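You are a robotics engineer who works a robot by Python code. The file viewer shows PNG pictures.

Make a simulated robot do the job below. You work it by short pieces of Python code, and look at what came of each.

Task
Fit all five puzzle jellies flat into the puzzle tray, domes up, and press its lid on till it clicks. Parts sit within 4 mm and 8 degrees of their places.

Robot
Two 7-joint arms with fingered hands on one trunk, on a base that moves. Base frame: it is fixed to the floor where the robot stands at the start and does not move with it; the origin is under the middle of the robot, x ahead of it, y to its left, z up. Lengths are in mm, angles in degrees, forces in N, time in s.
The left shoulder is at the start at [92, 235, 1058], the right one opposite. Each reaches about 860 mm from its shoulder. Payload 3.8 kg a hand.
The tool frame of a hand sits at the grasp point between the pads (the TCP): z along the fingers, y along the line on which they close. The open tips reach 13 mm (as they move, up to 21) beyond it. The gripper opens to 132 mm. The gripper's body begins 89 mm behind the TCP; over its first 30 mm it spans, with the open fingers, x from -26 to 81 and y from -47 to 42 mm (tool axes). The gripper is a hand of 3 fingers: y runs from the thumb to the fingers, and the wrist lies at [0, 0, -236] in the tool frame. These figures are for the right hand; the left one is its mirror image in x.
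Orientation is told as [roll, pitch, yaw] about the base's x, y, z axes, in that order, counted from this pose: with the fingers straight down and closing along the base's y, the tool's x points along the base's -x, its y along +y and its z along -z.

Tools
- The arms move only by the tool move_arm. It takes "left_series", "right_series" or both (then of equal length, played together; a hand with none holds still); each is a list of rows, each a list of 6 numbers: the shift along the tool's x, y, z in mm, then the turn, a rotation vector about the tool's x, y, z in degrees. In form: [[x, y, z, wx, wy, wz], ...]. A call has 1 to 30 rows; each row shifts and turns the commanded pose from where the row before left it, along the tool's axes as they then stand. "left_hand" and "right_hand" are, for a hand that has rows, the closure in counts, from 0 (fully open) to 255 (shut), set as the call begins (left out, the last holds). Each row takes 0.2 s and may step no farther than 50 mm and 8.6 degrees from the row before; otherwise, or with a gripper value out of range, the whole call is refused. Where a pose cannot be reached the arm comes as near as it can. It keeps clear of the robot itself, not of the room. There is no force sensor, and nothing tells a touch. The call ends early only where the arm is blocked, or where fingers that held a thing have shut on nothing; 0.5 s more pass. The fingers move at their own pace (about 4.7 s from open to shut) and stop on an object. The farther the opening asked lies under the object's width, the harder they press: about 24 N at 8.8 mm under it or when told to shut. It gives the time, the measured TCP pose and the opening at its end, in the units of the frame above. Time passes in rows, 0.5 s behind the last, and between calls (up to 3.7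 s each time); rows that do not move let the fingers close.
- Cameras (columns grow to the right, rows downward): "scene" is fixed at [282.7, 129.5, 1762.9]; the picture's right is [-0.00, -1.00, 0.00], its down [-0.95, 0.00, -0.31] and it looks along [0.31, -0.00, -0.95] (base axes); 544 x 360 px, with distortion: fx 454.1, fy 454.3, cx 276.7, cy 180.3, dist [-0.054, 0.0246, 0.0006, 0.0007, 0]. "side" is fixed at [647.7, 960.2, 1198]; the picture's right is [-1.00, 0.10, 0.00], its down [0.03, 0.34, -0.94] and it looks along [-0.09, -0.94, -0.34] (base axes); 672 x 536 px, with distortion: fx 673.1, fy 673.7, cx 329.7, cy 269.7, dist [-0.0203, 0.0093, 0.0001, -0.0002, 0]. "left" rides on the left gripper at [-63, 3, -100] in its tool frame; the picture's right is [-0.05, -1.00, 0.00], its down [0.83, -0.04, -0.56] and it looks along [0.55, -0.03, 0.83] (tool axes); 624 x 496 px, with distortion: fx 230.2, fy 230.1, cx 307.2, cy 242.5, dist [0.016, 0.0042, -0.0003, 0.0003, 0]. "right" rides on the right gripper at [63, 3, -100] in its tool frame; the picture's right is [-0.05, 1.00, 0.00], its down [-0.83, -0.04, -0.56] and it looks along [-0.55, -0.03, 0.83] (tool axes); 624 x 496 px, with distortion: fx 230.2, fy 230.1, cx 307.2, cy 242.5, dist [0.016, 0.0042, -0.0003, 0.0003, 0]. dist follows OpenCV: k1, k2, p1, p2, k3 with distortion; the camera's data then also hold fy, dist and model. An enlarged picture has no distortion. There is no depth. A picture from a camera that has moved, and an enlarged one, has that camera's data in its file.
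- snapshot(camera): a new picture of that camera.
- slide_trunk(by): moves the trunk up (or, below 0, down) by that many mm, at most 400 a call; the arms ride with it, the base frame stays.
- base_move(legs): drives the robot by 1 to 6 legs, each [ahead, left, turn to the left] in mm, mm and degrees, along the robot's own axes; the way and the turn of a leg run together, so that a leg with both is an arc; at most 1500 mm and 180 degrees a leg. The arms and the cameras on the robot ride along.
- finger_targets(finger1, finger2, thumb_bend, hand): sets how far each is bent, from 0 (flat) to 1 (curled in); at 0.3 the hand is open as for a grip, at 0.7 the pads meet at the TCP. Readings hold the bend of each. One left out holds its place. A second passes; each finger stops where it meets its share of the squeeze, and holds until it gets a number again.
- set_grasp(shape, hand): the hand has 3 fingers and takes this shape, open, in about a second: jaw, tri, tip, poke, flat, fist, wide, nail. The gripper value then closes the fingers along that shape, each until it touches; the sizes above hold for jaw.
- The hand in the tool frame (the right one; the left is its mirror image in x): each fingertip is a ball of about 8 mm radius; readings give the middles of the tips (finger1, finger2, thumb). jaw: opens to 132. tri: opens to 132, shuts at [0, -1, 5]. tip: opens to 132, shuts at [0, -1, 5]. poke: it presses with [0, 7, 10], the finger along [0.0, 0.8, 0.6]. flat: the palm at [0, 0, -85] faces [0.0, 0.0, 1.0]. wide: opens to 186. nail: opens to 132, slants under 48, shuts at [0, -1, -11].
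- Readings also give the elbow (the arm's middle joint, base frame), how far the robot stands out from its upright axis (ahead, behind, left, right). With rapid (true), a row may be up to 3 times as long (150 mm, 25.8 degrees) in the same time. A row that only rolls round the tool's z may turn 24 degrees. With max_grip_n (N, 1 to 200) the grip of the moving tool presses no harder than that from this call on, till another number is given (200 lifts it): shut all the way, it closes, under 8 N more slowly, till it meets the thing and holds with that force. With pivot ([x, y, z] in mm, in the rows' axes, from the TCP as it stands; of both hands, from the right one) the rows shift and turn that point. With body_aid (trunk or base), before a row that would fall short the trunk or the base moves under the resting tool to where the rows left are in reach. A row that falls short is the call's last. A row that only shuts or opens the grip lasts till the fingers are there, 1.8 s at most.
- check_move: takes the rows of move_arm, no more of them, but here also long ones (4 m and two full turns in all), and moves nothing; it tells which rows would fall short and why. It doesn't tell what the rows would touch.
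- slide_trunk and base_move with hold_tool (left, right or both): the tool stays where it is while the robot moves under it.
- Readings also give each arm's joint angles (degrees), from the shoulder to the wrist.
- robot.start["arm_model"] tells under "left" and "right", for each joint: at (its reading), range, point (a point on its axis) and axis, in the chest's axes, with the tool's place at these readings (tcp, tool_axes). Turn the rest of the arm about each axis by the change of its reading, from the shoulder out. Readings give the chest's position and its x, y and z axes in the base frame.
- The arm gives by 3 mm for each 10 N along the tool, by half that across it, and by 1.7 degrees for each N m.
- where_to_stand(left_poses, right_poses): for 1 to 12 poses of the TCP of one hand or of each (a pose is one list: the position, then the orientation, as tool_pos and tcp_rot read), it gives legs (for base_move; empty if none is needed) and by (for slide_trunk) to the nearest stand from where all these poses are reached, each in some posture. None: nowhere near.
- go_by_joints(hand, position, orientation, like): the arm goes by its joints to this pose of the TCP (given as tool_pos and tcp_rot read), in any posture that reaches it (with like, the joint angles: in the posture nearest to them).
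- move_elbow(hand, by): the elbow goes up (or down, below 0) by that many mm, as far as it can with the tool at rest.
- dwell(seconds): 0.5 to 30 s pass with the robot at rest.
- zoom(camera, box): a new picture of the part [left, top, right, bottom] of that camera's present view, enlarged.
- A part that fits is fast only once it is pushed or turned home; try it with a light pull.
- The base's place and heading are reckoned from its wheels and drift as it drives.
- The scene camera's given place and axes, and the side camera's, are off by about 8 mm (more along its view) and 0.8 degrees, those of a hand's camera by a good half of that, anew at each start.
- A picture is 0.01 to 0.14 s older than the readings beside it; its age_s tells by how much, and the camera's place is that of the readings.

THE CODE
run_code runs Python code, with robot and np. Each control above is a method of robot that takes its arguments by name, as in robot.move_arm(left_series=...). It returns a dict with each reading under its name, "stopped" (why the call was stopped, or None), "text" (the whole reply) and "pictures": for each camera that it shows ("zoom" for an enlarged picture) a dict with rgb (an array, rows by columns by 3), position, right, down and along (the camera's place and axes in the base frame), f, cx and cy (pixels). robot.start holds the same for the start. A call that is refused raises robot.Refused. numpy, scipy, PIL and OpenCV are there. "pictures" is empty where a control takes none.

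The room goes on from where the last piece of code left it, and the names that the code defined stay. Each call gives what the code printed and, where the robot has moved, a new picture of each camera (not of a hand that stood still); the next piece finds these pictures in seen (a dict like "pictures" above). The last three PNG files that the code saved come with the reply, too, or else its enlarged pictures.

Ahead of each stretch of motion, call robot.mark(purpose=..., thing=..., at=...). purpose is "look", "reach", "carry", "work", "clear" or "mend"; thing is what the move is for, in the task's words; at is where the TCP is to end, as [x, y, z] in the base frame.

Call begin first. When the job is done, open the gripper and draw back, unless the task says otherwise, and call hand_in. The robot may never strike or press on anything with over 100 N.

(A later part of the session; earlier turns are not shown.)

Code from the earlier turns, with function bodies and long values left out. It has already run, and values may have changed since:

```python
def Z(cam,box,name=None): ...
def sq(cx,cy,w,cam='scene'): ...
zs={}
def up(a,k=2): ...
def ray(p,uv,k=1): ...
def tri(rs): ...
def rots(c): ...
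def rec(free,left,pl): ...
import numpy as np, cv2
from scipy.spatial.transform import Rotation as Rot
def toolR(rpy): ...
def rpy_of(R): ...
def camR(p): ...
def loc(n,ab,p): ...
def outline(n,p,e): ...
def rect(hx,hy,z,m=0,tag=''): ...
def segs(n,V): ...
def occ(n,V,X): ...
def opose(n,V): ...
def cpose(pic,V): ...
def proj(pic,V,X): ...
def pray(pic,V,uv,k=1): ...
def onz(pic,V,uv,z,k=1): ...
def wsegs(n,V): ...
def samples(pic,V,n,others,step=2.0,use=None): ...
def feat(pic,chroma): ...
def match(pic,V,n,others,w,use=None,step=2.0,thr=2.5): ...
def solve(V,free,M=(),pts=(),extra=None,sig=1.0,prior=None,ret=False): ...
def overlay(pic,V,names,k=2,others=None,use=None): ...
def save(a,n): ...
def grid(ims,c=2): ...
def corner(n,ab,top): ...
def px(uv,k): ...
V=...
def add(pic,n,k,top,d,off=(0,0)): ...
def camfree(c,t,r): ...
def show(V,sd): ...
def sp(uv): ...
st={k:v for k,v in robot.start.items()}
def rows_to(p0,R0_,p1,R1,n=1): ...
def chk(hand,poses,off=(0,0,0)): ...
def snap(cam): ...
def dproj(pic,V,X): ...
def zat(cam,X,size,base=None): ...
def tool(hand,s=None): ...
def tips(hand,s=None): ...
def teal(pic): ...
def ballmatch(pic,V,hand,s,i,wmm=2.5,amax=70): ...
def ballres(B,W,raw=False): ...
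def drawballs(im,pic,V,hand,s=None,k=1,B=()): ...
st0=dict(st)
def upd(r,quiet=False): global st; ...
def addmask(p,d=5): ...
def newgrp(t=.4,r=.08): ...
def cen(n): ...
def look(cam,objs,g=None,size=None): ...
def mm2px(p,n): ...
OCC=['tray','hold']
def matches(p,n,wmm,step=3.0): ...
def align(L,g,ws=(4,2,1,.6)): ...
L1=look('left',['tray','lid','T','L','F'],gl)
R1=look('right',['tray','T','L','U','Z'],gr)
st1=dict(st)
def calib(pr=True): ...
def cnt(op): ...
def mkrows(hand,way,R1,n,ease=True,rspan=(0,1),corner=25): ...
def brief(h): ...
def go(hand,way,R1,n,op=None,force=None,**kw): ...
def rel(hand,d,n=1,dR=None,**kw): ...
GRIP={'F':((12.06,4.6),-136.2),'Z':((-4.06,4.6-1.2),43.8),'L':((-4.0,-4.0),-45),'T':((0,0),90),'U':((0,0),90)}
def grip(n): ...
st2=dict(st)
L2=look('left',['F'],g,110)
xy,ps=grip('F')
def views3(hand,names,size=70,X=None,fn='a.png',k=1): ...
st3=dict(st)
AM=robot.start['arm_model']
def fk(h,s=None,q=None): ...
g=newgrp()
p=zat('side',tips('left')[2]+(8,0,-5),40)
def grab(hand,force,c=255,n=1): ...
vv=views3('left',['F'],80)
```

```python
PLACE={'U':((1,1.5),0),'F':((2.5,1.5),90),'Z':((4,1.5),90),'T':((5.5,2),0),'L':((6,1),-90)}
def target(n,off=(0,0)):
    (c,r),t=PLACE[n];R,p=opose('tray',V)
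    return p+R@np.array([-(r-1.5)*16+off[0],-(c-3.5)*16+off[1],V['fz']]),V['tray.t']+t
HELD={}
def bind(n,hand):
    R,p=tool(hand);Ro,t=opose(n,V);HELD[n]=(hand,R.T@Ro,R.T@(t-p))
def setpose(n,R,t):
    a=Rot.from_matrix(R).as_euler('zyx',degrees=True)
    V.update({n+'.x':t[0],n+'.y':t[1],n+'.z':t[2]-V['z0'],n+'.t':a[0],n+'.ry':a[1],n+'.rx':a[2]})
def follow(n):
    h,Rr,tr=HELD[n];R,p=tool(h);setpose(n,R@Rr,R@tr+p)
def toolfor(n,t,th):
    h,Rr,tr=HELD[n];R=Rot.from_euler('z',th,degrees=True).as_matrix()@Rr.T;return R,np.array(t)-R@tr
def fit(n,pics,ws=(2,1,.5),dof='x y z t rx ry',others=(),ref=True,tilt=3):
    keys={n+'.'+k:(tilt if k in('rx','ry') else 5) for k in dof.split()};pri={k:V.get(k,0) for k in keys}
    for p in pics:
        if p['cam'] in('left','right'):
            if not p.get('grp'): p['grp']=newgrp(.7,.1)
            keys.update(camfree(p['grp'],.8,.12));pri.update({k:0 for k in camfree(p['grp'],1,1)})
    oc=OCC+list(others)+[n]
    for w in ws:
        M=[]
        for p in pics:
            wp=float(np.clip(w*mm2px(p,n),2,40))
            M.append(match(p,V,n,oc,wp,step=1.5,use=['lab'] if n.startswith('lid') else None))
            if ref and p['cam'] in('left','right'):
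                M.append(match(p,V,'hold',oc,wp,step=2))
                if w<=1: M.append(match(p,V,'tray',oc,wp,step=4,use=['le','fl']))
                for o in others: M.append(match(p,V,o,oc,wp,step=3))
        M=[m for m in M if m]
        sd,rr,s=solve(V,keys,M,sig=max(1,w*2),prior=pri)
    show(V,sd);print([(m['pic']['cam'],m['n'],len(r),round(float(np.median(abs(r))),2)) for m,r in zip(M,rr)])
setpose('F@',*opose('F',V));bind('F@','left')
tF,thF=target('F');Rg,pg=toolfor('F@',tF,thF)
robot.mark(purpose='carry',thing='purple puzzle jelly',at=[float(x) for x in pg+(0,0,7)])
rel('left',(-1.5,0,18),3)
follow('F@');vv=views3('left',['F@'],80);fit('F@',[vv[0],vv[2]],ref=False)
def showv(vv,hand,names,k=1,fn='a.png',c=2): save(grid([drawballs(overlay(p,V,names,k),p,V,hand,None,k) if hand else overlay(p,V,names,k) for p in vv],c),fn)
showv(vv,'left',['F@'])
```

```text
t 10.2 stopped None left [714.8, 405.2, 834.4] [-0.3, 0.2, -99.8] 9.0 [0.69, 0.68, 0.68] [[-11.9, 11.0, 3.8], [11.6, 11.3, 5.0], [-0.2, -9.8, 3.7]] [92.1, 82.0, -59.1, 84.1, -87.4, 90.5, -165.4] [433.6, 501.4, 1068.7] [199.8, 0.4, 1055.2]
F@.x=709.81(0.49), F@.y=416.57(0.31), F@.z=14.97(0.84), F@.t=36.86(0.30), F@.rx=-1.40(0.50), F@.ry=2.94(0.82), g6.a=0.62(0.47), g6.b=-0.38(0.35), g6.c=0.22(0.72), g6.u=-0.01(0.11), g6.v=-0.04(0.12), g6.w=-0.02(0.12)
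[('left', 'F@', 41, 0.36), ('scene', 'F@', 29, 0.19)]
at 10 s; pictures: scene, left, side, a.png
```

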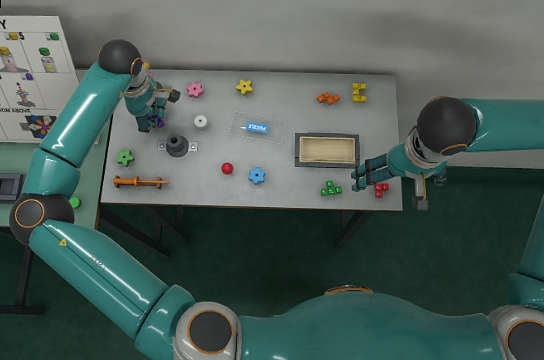

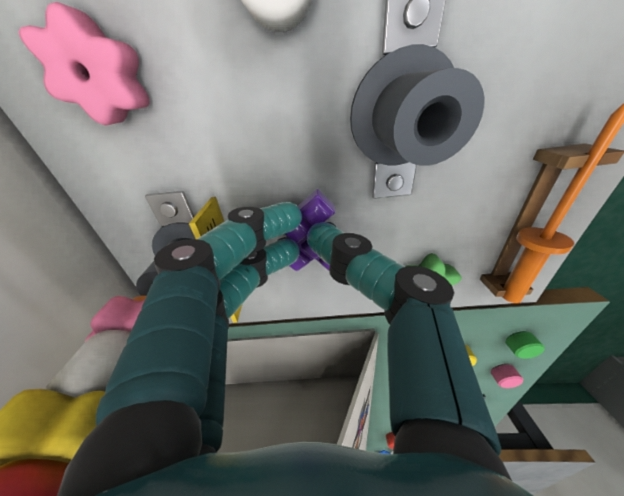

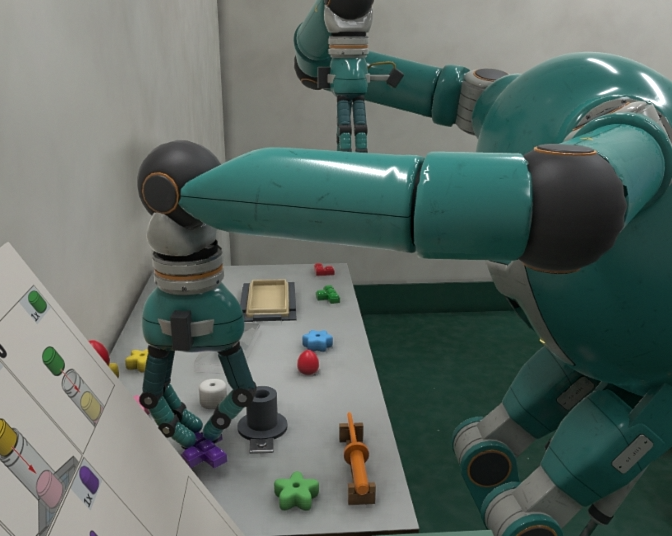

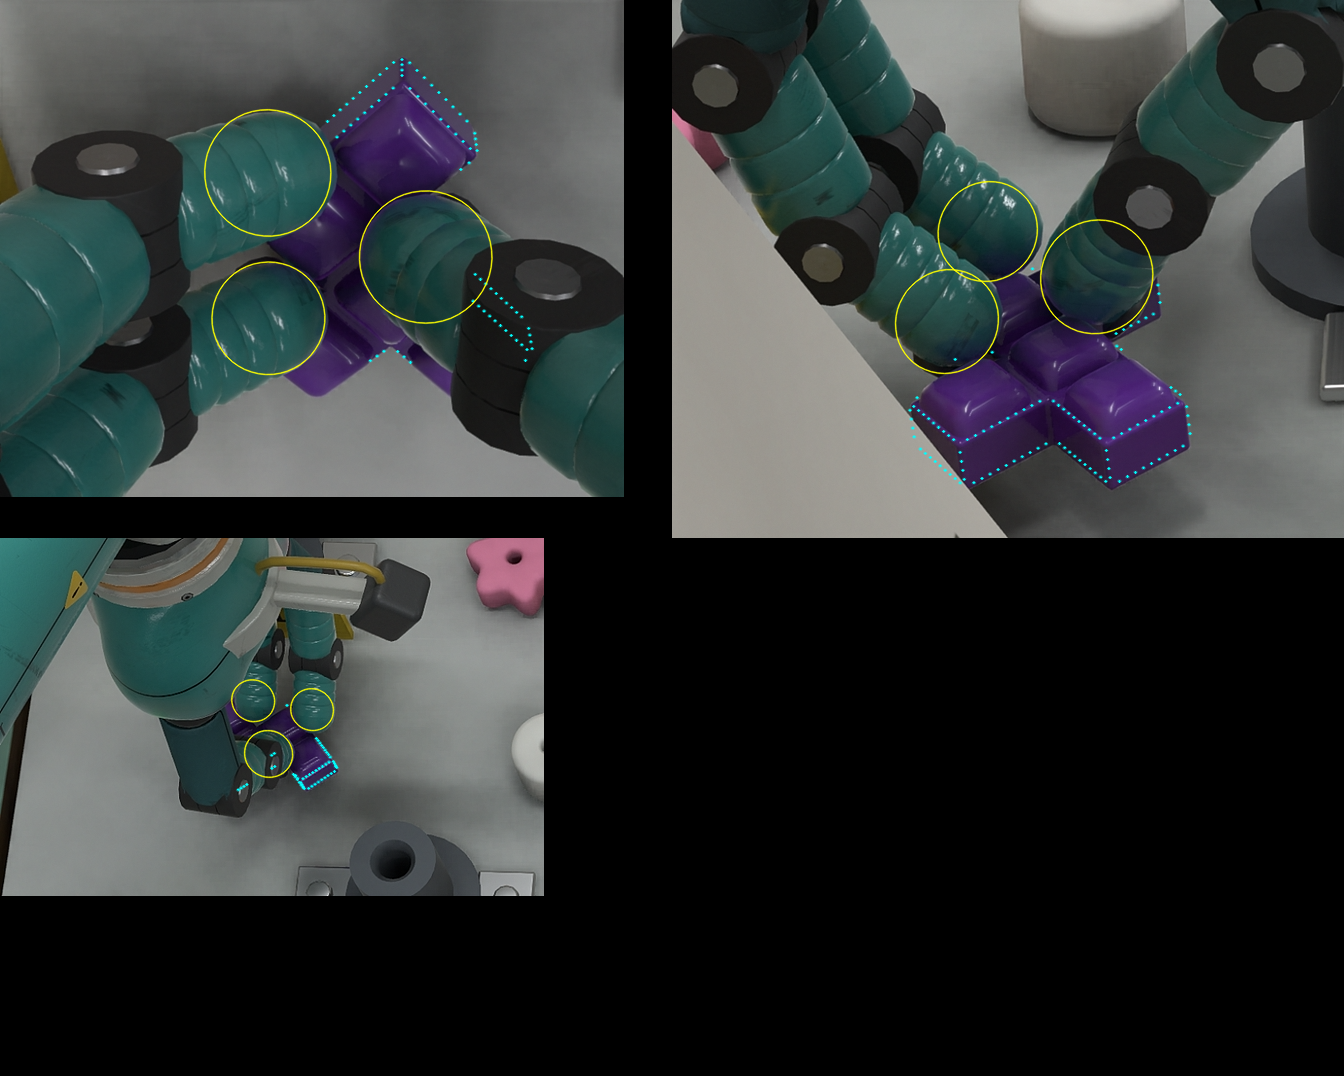

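```python
fit('F@',vv,ws=(1,.5),ref=False)
r=upd(robot.dwell(seconds=1.0),True);brief('left')
vv2=views3('left',['F@'],80);fit('F@',vv2,ws=(1.5,.5),ref=False);showv(vv2[:2],'left',['F@'])
```

```text
F@.x=709.90(0.06), F@.y=416.53(0.14), F@.z=13.97(0.10), F@.t=36.66(0.15), F@.rx=-0.98(0.20), F@.ry=2.32(0.22), g6.a=0.64(0.28), g6.b=-0.60(0.29), g6.c=-0.31(0.44), g6.u=-0.04(0.11), g6.v=-0.03(0.11), g6.w=-0.02(0.11)
[('left', 'F@', 42, 0.33), ('side', 'F@', 74, 0.31), ('scene', 'F@', 38, 0.4)]
t 11.2 stopped None left [714.7, 405.3, 834.1] [-0.3, 0.2, -99.8] 9.0 [0.69, 0.68, 0.68] [[-11.9, 11.0, 3.8], [11.6, 11.3, 5.0], [-0.2, -10.2, 2.5]] [92.0, 82.0, -59.1, 84.1, -87.4, 90.4, -165.4] [433.6, 501.4, 1068.7] [199.8, 0.4, 1055.2]
F@.x=709.77(0.06), F@.y=416.48(0.13), F@.z=13.56(0.09), F@.t=36.66(0.14), F@.rx=-1.04(0.19), F@.ry=2.47(0.21), g7.a=0.62(0.27), g7.b=-0.67(0.29), g7.c=-0.44(0.44), g7.u=-0.07(0.11), g7.v=-0.02(0.11), g7.w=-0.01(0.11)
[('left', 'F@', 42, 0.29), ('side', 'F@', 76, 0.27), ('scene', 'F@', 39, 0.22)]
at 11 s; pictures: scene, side, a.png
```

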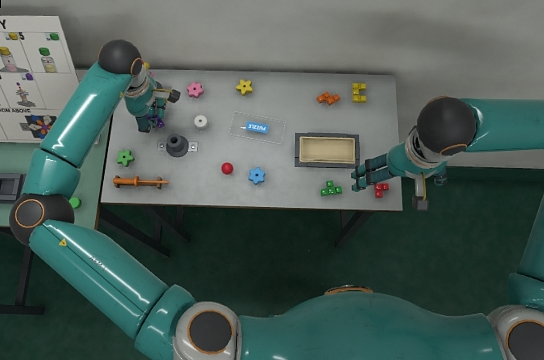

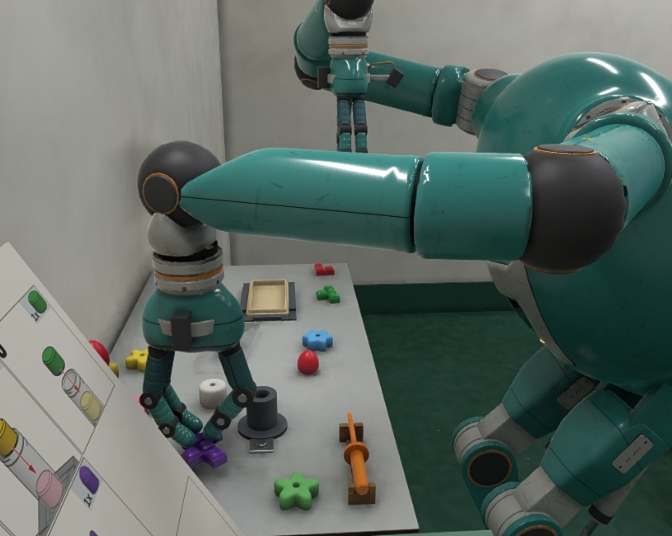

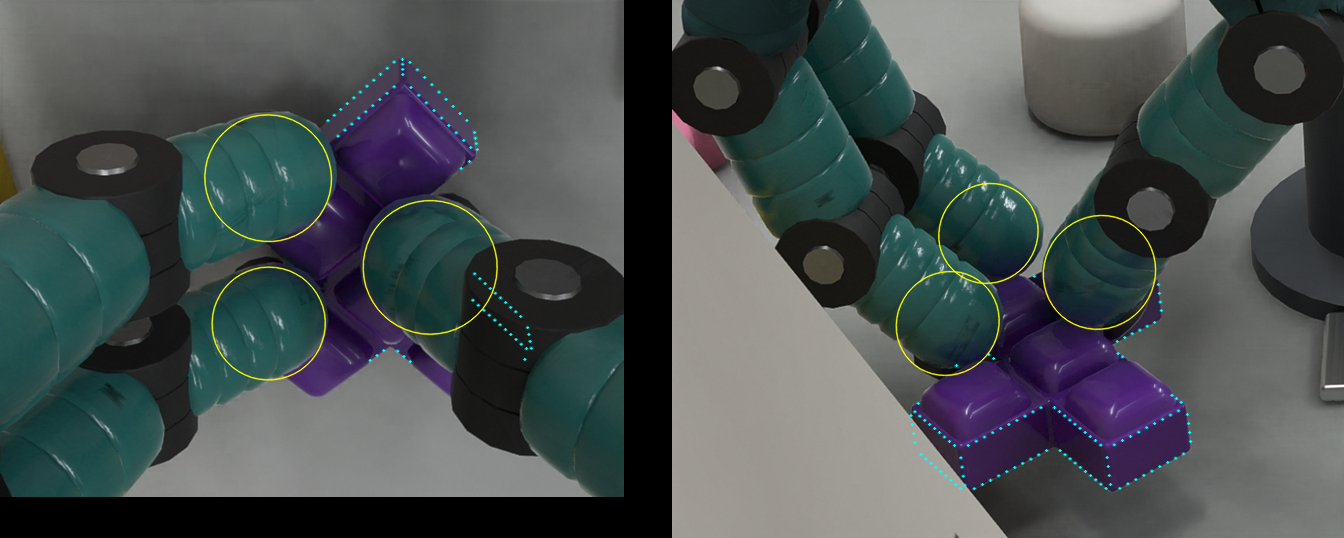

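```python
bind('F@','left');tF,thF=target('F');Rg,pg=toolfor('F@',tF,thF);print(pg,rpy_of(Rg))
p0=tool('left')[1]
way=[p0+(-6,-3,52),(pg[0],pg[1],880),pg+(0,0,17)]
rows=mkrows('left',way,Rg,17,corner=35,rspan=(.15,.9));print(np.abs(rows).max(0));print(robot.check_move(left_series=rows)['text'])
go('left',way,Rg,17,corner=35,rspan=(.15,.9))
def obs(n,hand,others=(),size=100,hsize=150,ws=(3,1.5,.7,.5),cams=None,**kw):
    global vv
    cams=cams or ([hand] if hand else [])+['side','scene']
    vv=[addmask(zat(c,cen(n),hsize if c in('left','right') else size)) for c in cams]
    fit(n,vv,ws=ws,others=others,**kw);showv(vv,None,[n,'tray','hold']+list(others))
def err(n,off=(0,0)):
    t,th=target(n[0],off);R,p=opose(n,V);Rt=opose('tray',V)[0];print('error in tray frame',Rt.T@(p-t),'yaw',round(V[n+'.t']-th,2),'tilt',round(V.get(n+'.rx',0),2),round(V.get(n+'.ry',0),2))
follow('F@');obs('F@','left');err('F@')
```

```text
[659.54  26.84 823.73] [  1.96   1.64 -48.11]
[35.23 22.97 20.2   0.13  0.22  5.4 ]
every row is in reach
left fingertips at the last pose, as now bent (base frame): [[675.0, 25.0, 839.0], [659.0, 43.0, 838.0], [651.0, 20.0, 840.0]]
t 15.0 stopped None left [657.3, 25.1, 842.8] [1.8, 1.3, -48.0] 9.0 [0.69, 0.68, 0.68] [[-11.9, 11.0, 3.8], [11.6, 11.3, 5.0], [-0.2, -10.2, 2.5]] [109.0, 39.9, -65.7, 94.4, -93.9, 98.6, -60.8] [561.6, 300.0, 1044.4] [199.6, 1.1, 1058.1]
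F@.x=644.86(0.06), F@.y=30.09(0.09), F@.z=22.57(0.09), F@.t=88.00(0.17), F@.rx=-0.66(0.36), F@.ry=0.16(0.28), g8.a=-0.10(0.25), g8.b=-1.16(0.27), g8.c=-0.45(0.26), g8.u=-0.05(0.09), g8.v=-0.00(0.10), g8.w=0.01(0.08)
[('left', 'F@', 41, 0.34), ('left', 'hold', 28, 0.06), ('left', 'tray', 39, 0.62), ('side', 'F@', 100, 0.45), ('scene', 'F@', 86, 0.29)]
error in tray frame [-3.09 -0.82 19.37] yaw -0.3 tilt -0.66 0.16
at 15 s; pictures: scene, left, side, a.png
```

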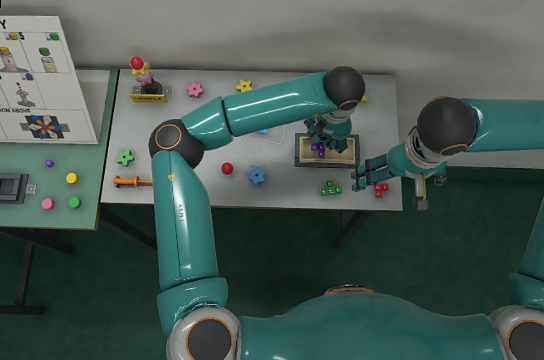

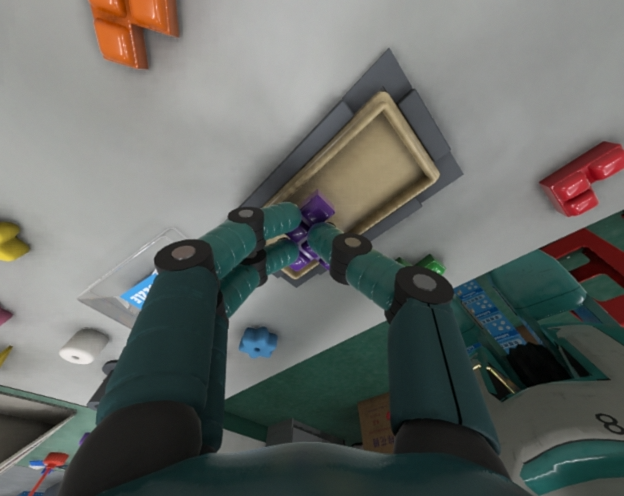

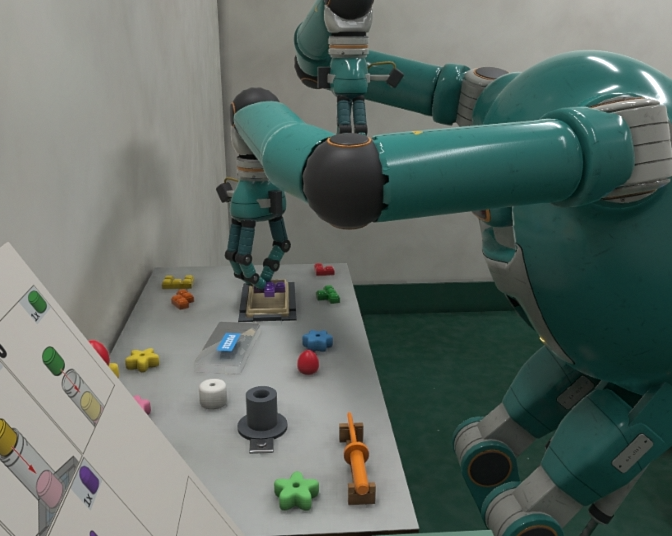

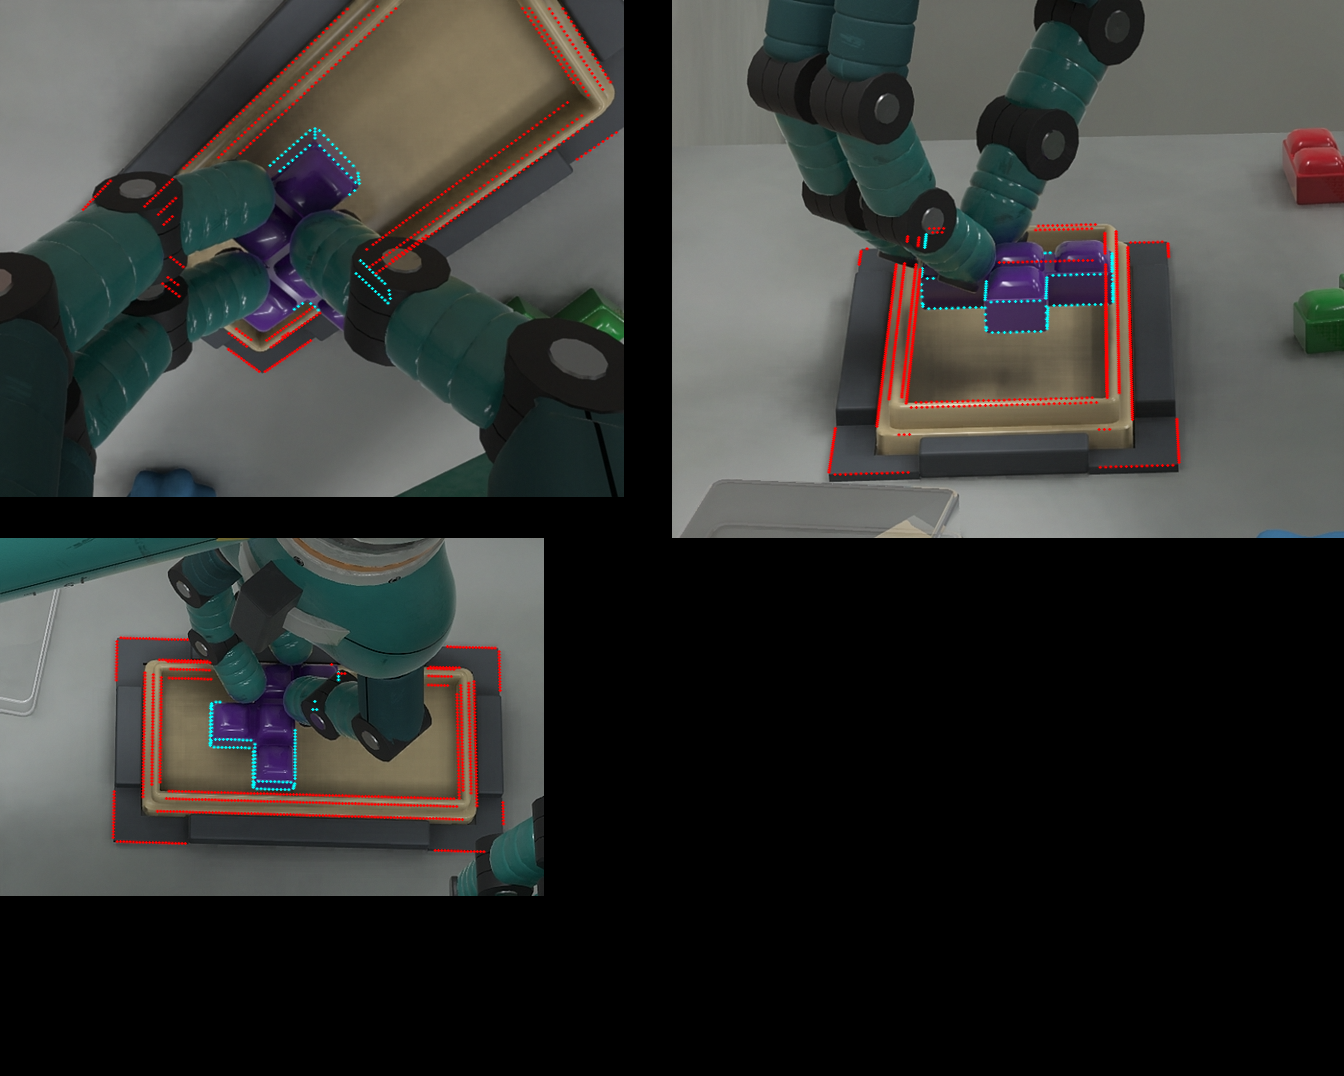

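```python
def servo(n,hand,h,off=(0,0),nrows=3,rot=True,dth=0,tilt=True):
    t,th=target(n[0],off) if n[0] in PLACE else lidtarget();th+=dth;Ro,po=opose(n,V);R,p=tool(hand)
    dR=Rot.from_euler('z',th,degrees=True).as_matrix()@Ro.T if rot else np.eye(3)
    if rot and not tilt: dR=Rot.from_euler('z',th-V[n+'.t'],degrees=True).as_matrix()
    goal=t+(0,0,h);p1=goal+dR@(p-po);d=p1-p;print('shift',d)
    go(hand,[p+d*(1,1,.5),p1],dR@R,nrows,corner=3,rspan=(0,.6))
    setpose(n,dR@Ro,goal)
servo('F@','left',11.3)
obs('F@','left',ws=(1.5,.7,.5));err('F@')
```

```text
shift [ 3.08  0.56 -8.1 ]
t 16.0 stopped None left [660.8, 27.3, 835.0] [2.2, 1.8, -48.0] 9.0 [0.69, 0.68, 0.68] [[-11.9, 11.0, 3.8], [11.6, 11.3, 5.0], [-0.2, -10.2, 2.5]] [108.6, 39.6, -66.3, 93.5, -94.7, 98.3, -61.6] [560.0, 299.9, 1042.1] [199.6, 1.1, 1058.1]
F@.x=648.38(0.06), F@.y=31.93(0.09), F@.z=14.69(0.10), F@.t=87.94(0.18), F@.rx=0.24(0.36), F@.ry=0.39(0.28), g9.a=-0.73(0.24), g9.b=0.13(0.32), g9.c=-1.33(0.33), g9.u=0.01(0.09), g9.v=-0.00(0.11), g9.w=0.05(0.09)
[('left', 'F@', 24, 0.21), ('left', 'hold', 20, 0.18), ('left', 'tray', 26, 0.37), ('side', 'F@', 96, 0.44), ('scene', 'F@', 89, 0.29)]
error in tray frame [ 0.38  1.12 11.49] yaw -0.35 tilt 0.24 0.39
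at 16 s; pictures: scene, left, side, a.png
```

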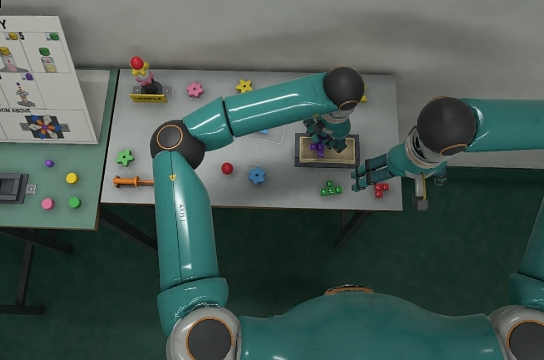

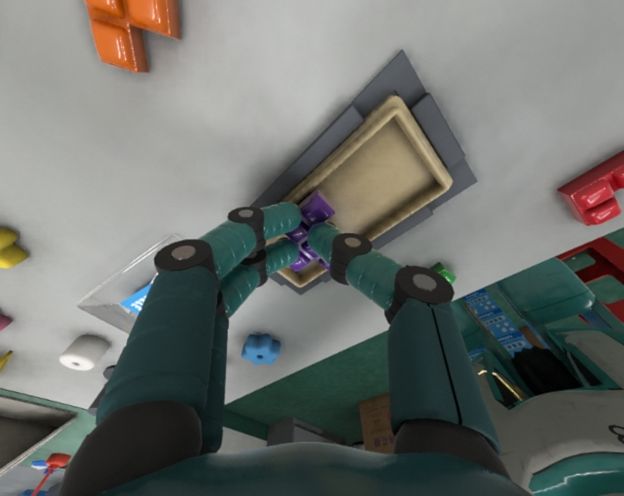

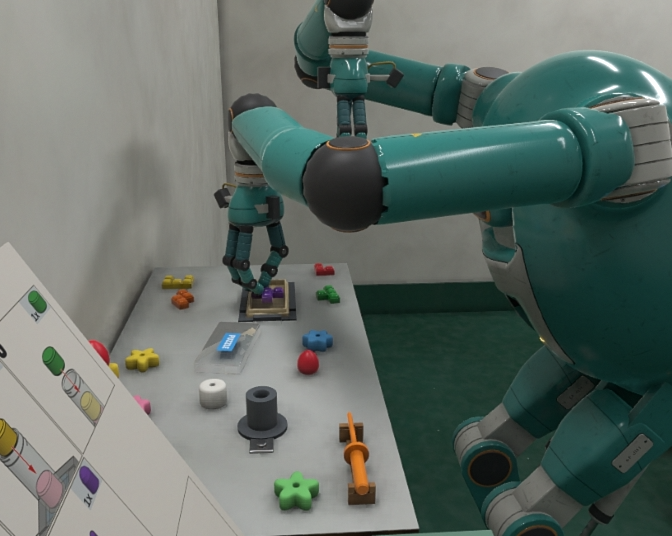

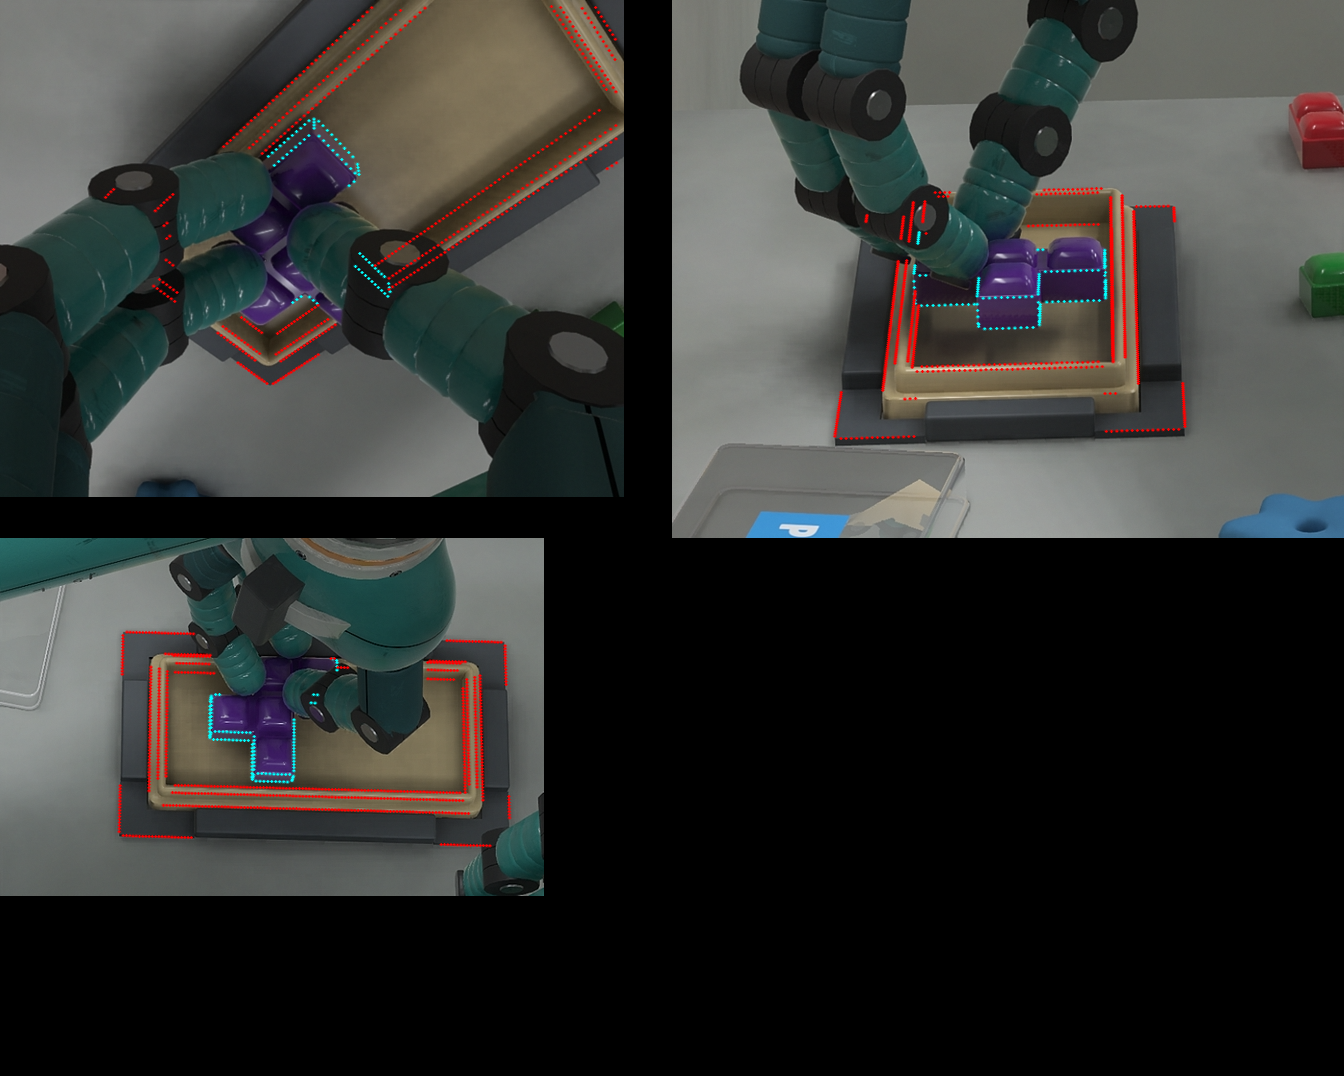

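```python
servo('F@','left',5.2,off=(0,-.2),rot=False)
obs('F@','left',ws=(1.5,.7,.5),size=60);err('F@')
```

```text
shift [-0.42 -1.31 -6.29]
t 16.9 stopped None left [660.5, 26.1, 829.5] [2.1, 1.8, -48.1] 9.0 [0.69, 0.68, 0.68] [[-11.9, 11.0, 3.8], [11.6, 11.3, 5.0], [-0.2, -10.2, 2.5]] [108.1, 39.3, -66.7, 93.3, -95.2, 97.8, -61.6] [563.7, 299.6, 1039.8] [199.6, 1.2, 1058.1]
F@.x=648.59(0.07), F@.y=30.77(0.10), F@.z=8.76(0.12), F@.t=87.99(0.22), F@.rx=-0.13(0.39), F@.ry=0.16(0.34), g10.a=0.16(0.23), g10.b=-0.26(0.32), g10.c=-1.09(0.30), g10.u=-0.01(0.10), g10.v=-0.02(0.11), g10.w=0.09(0.09)
[('left', 'F@', 21, 0.79), ('left', 'hold', 18, 0.31), ('left', 'tray', 28, 0.25), ('side', 'F@', 91, 0.49), ('scene', 'F@', 89, 0.38)]
error in tray frame [ 0.62 -0.03  5.56] yaw -0.3 tilt -0.13 0.16
at 17 s; pictures: scene, left, side, a.png
```

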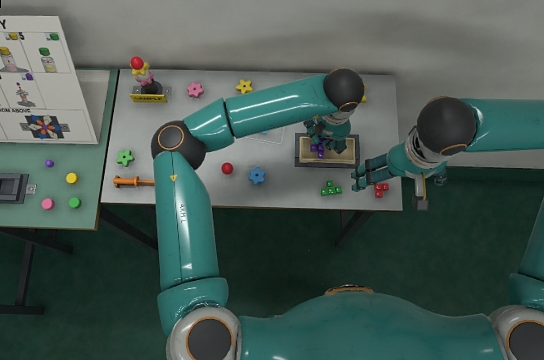

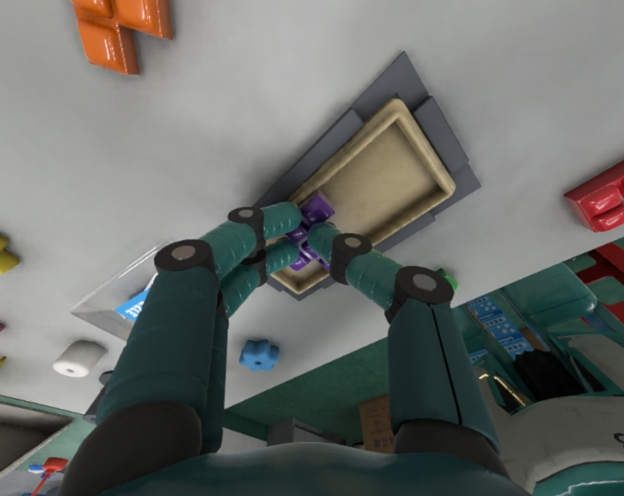

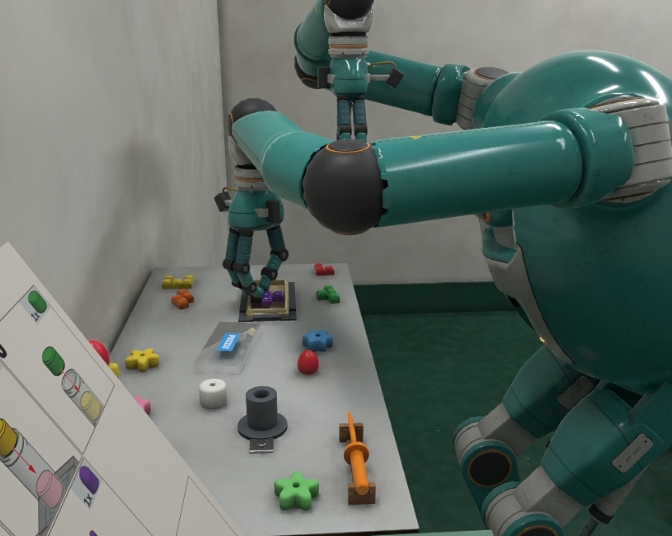

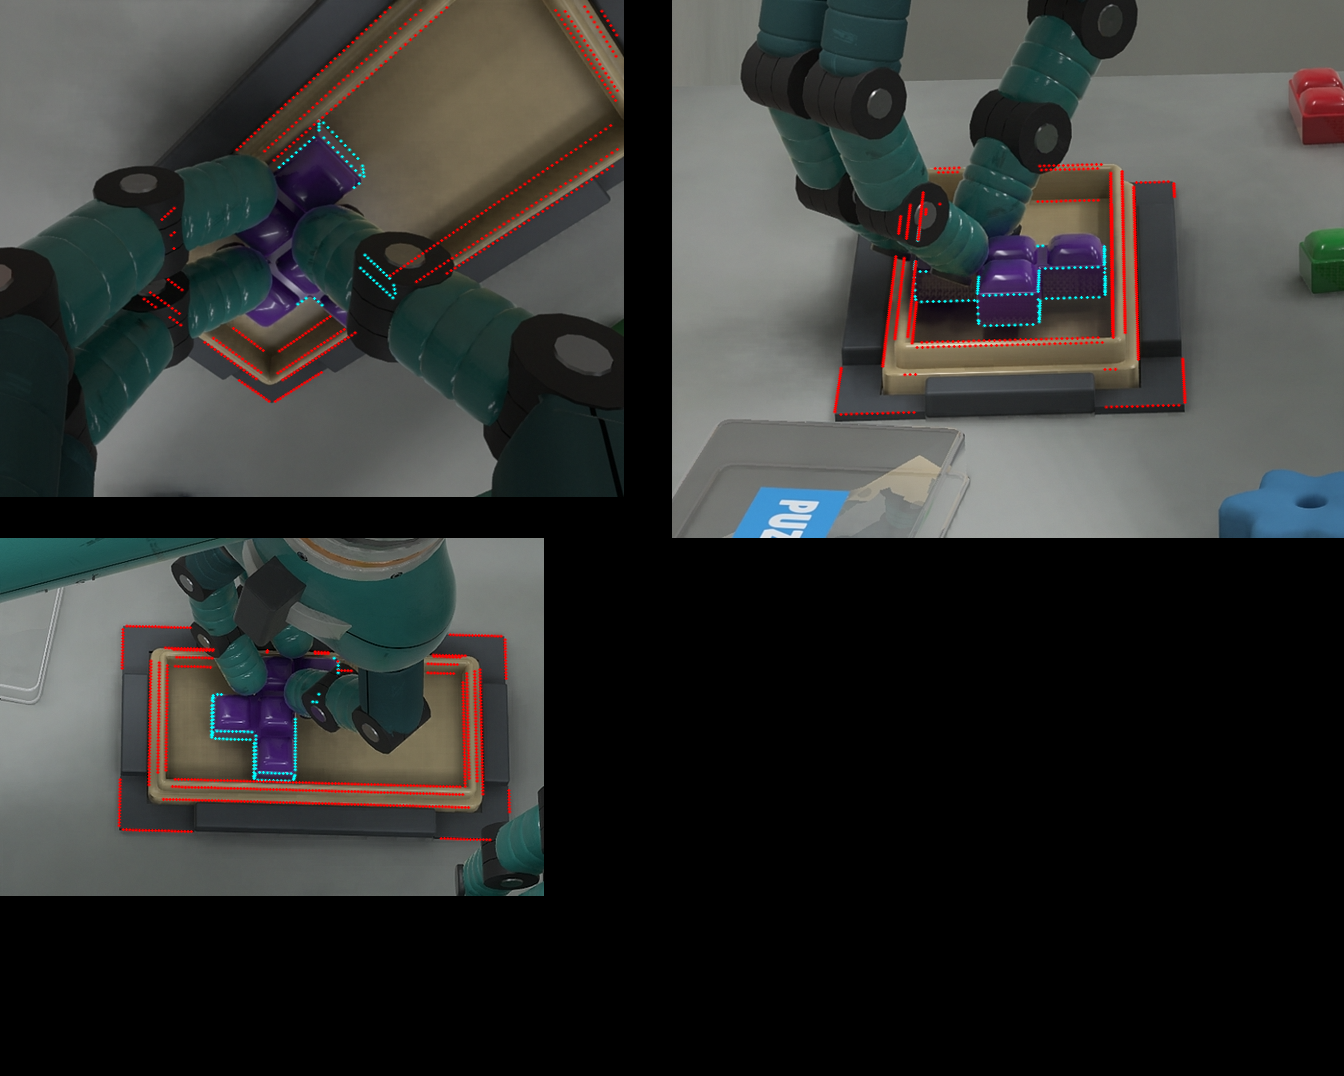

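```python
X=tips('left').mean(0)+(0,0,-6)
q=[zat(c,X,40) for c in('right','side','left','scene')]
def crop(p,X,half,k):
    u=proj(p,V,X).astype(int);a=np.pad(p['rgb'],((half,half),(half,half),(0,0)));return up(a[u[1]:u[1]+2*half,u[0]:u[0]+2*half],k)
def gam(a,g=.7): return (255*(a/255.)**g).astype(np.uint8)
save(grid([gam(crop(q[0],X,110,3)),gam(crop(q[1],X,110,3)),gam(crop(q[2],X,220,1.5)),gam(crop(q[3],X,82,4))]),'a.png')
```

```text
at 17 s; pictures: a.png
```

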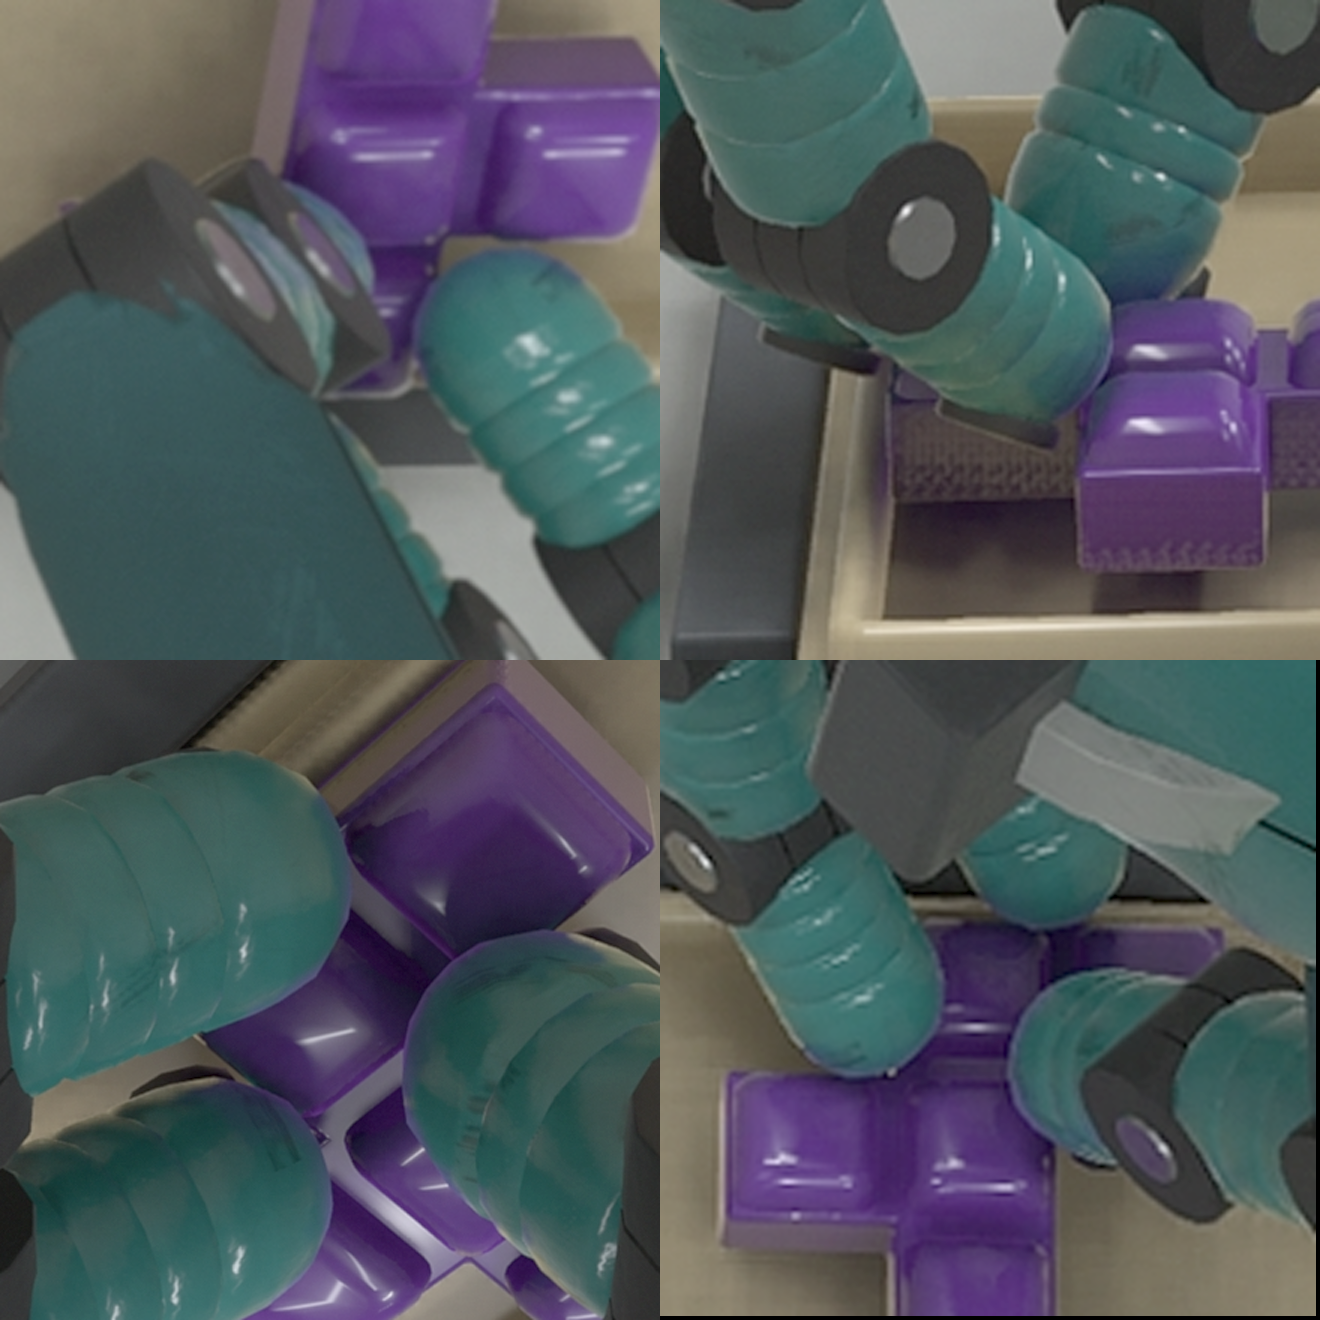

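```python
def release(hand,op):
    r=upd(robot.move_arm(**{hand+'_series':[[0,0,0,0,0,0]],hand+'_hand':cnt(op)}),True);brief(hand)
robot.mark(purpose='clear',thing='purple puzzle jelly',at=[690,255,945])
release('left',18)
p0=tool('left')[1]
go('left',[p0+(0,0,60),(690,255,945)],-90,12,op=72,corner=40,rspan=(.15,1))
V['F@.z']=V['fz'];V['F@.rx']=V['F@.ry']=0
obs('F@',None,size=60);err('F@')
```

```text
t 17.8 stopped None left [660.5, 26.1, 829.6] [2.1, 1.8, -48.1] 17.1 [0.65, 0.65, 0.65] [[-12.1, 17.4, 5.1], [11.4, 16.5, 6.0], [0.3, -17.6, 3.5]] [108.1, 39.3, -66.7, 93.3, -95.2, 97.8, -61.6] [563.7, 299.6, 1039.8] [199.6, 1.1, 1058.1]
t 20.5 stopped None left [691.3, 255.0, 944.2] [0.2, 0.3, -89.8] 72.1 [0.48, 0.48, 0.48] [[-11.3, 44.1, 4.6], [12.3, 43.5, 6.2], [-0.5, -45.2, 4.1]] [109.6, 73.2, -58.8, 95.7, -81.7, 103.7, -130.4] [478.6, 454.7, 1105.4] [198.7, 0.2, 1056.0]
F@.x=647.84(0.05), F@.y=30.42(0.08), F@.z=4.05(0.10), F@.t=87.54(0.16), F@.rx=0.03(0.42), F@.ry=-0.06(0.26)
[('side', 'F@', 125, 0.48), ('scene', 'F@', 132, 0.25)]
error in tray frame [-0.12 -0.41  0.85] yaw -0.75 tilt 0.03 -0.06
at 21 s; pictures: scene, left, side, a.png
```

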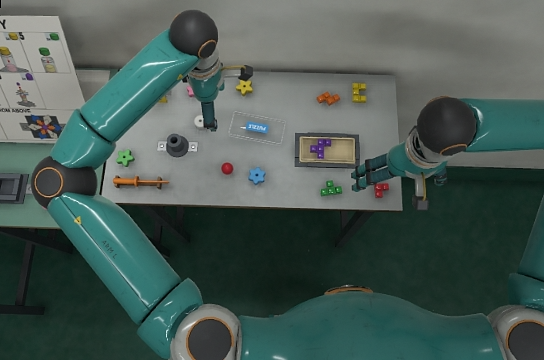

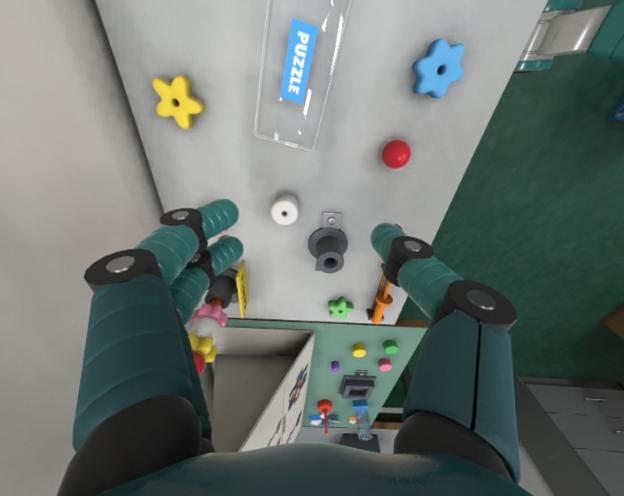

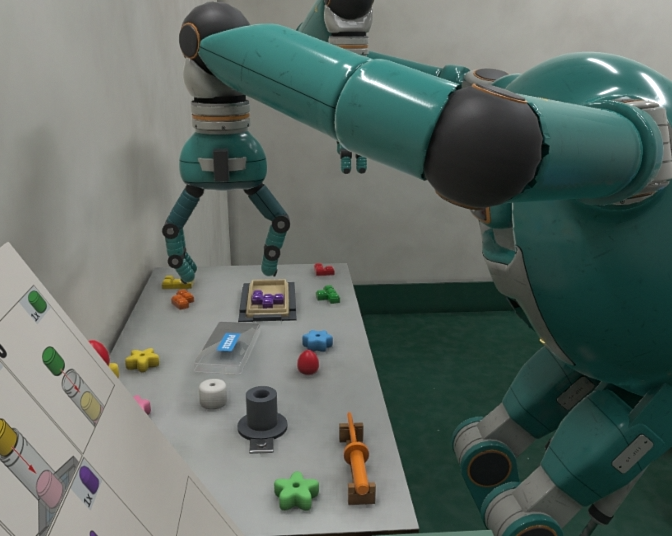

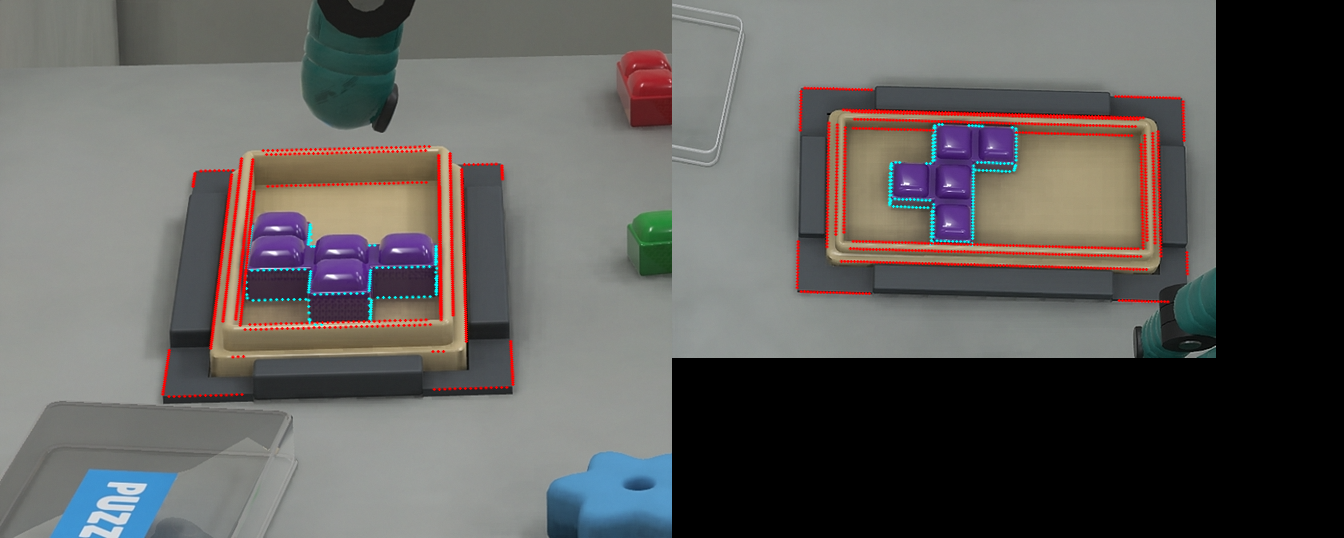

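```python
V['fz']=4.0
GRIP['U']=((-8,0),0)
xy,ps=grip('U');print(xy,ps)
way=[(xy[0]-10,xy[1],900),(*xy,838)]
rows=mkrows('right',way,toolR([0,0,ps]),18,corner=70)
c=robot.check_move(right_series=rows+[[0,0,32,0,0,0]])['text'];print(c)
if c.startswith('every row'):
    robot.mark(purpose='reach',thing='yellow puzzle jelly',at=[float(xy[0]),float(xy[1]),805])
    upd(robot.set_grasp(shape='nail',hand='right'),True);brief('right')
    go('right',way,ps,18,op=24,corner=70)
    vv=views3('right',['U'],130)
```

```text
[791.24 -56.9 ] -2.9186568396890404
every row is in reach
right fingertips at the last pose, as now bent (base frame): [[783.0, 17.0, 802.0], [807.0, 16.0, 802.0], [787.0, -133.0, 803.0]]
t 21.4 stopped None right [516.3, -84.9, 1000.1] [0.1, 0.0, 0.2] 132.1 [0.3, 0.3, 0.3] [[12.2, 74.7, 5.4], [-12.1, 73.6, 4.4], [0.0, -74.5, 3.7]] [118.7, 54.9, -47.6, 122.0, 114.2, -109.8, 10.0] [540.8, -359.5, 1125.0] [198.7, 0.2, 1056.0]
t 25.3 stopped None right [791.0, -57.6, 839.8] [-0.3, 0.4, -3.1] 22.9 [0.68, 0.68, 0.52] [[12.6, 20.2, -11.2], [-12.0, 20.1, -11.1], [0.1, -20.5, -11.1]] [114.8, 34.5, -71.3, 57.2, 88.5, -92.8, -39.1] [572.5, -254.8, 1063.0] [200.4, 0.3, 1056.4]
at 25 s; pictures: scene, right, side, a.png
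```

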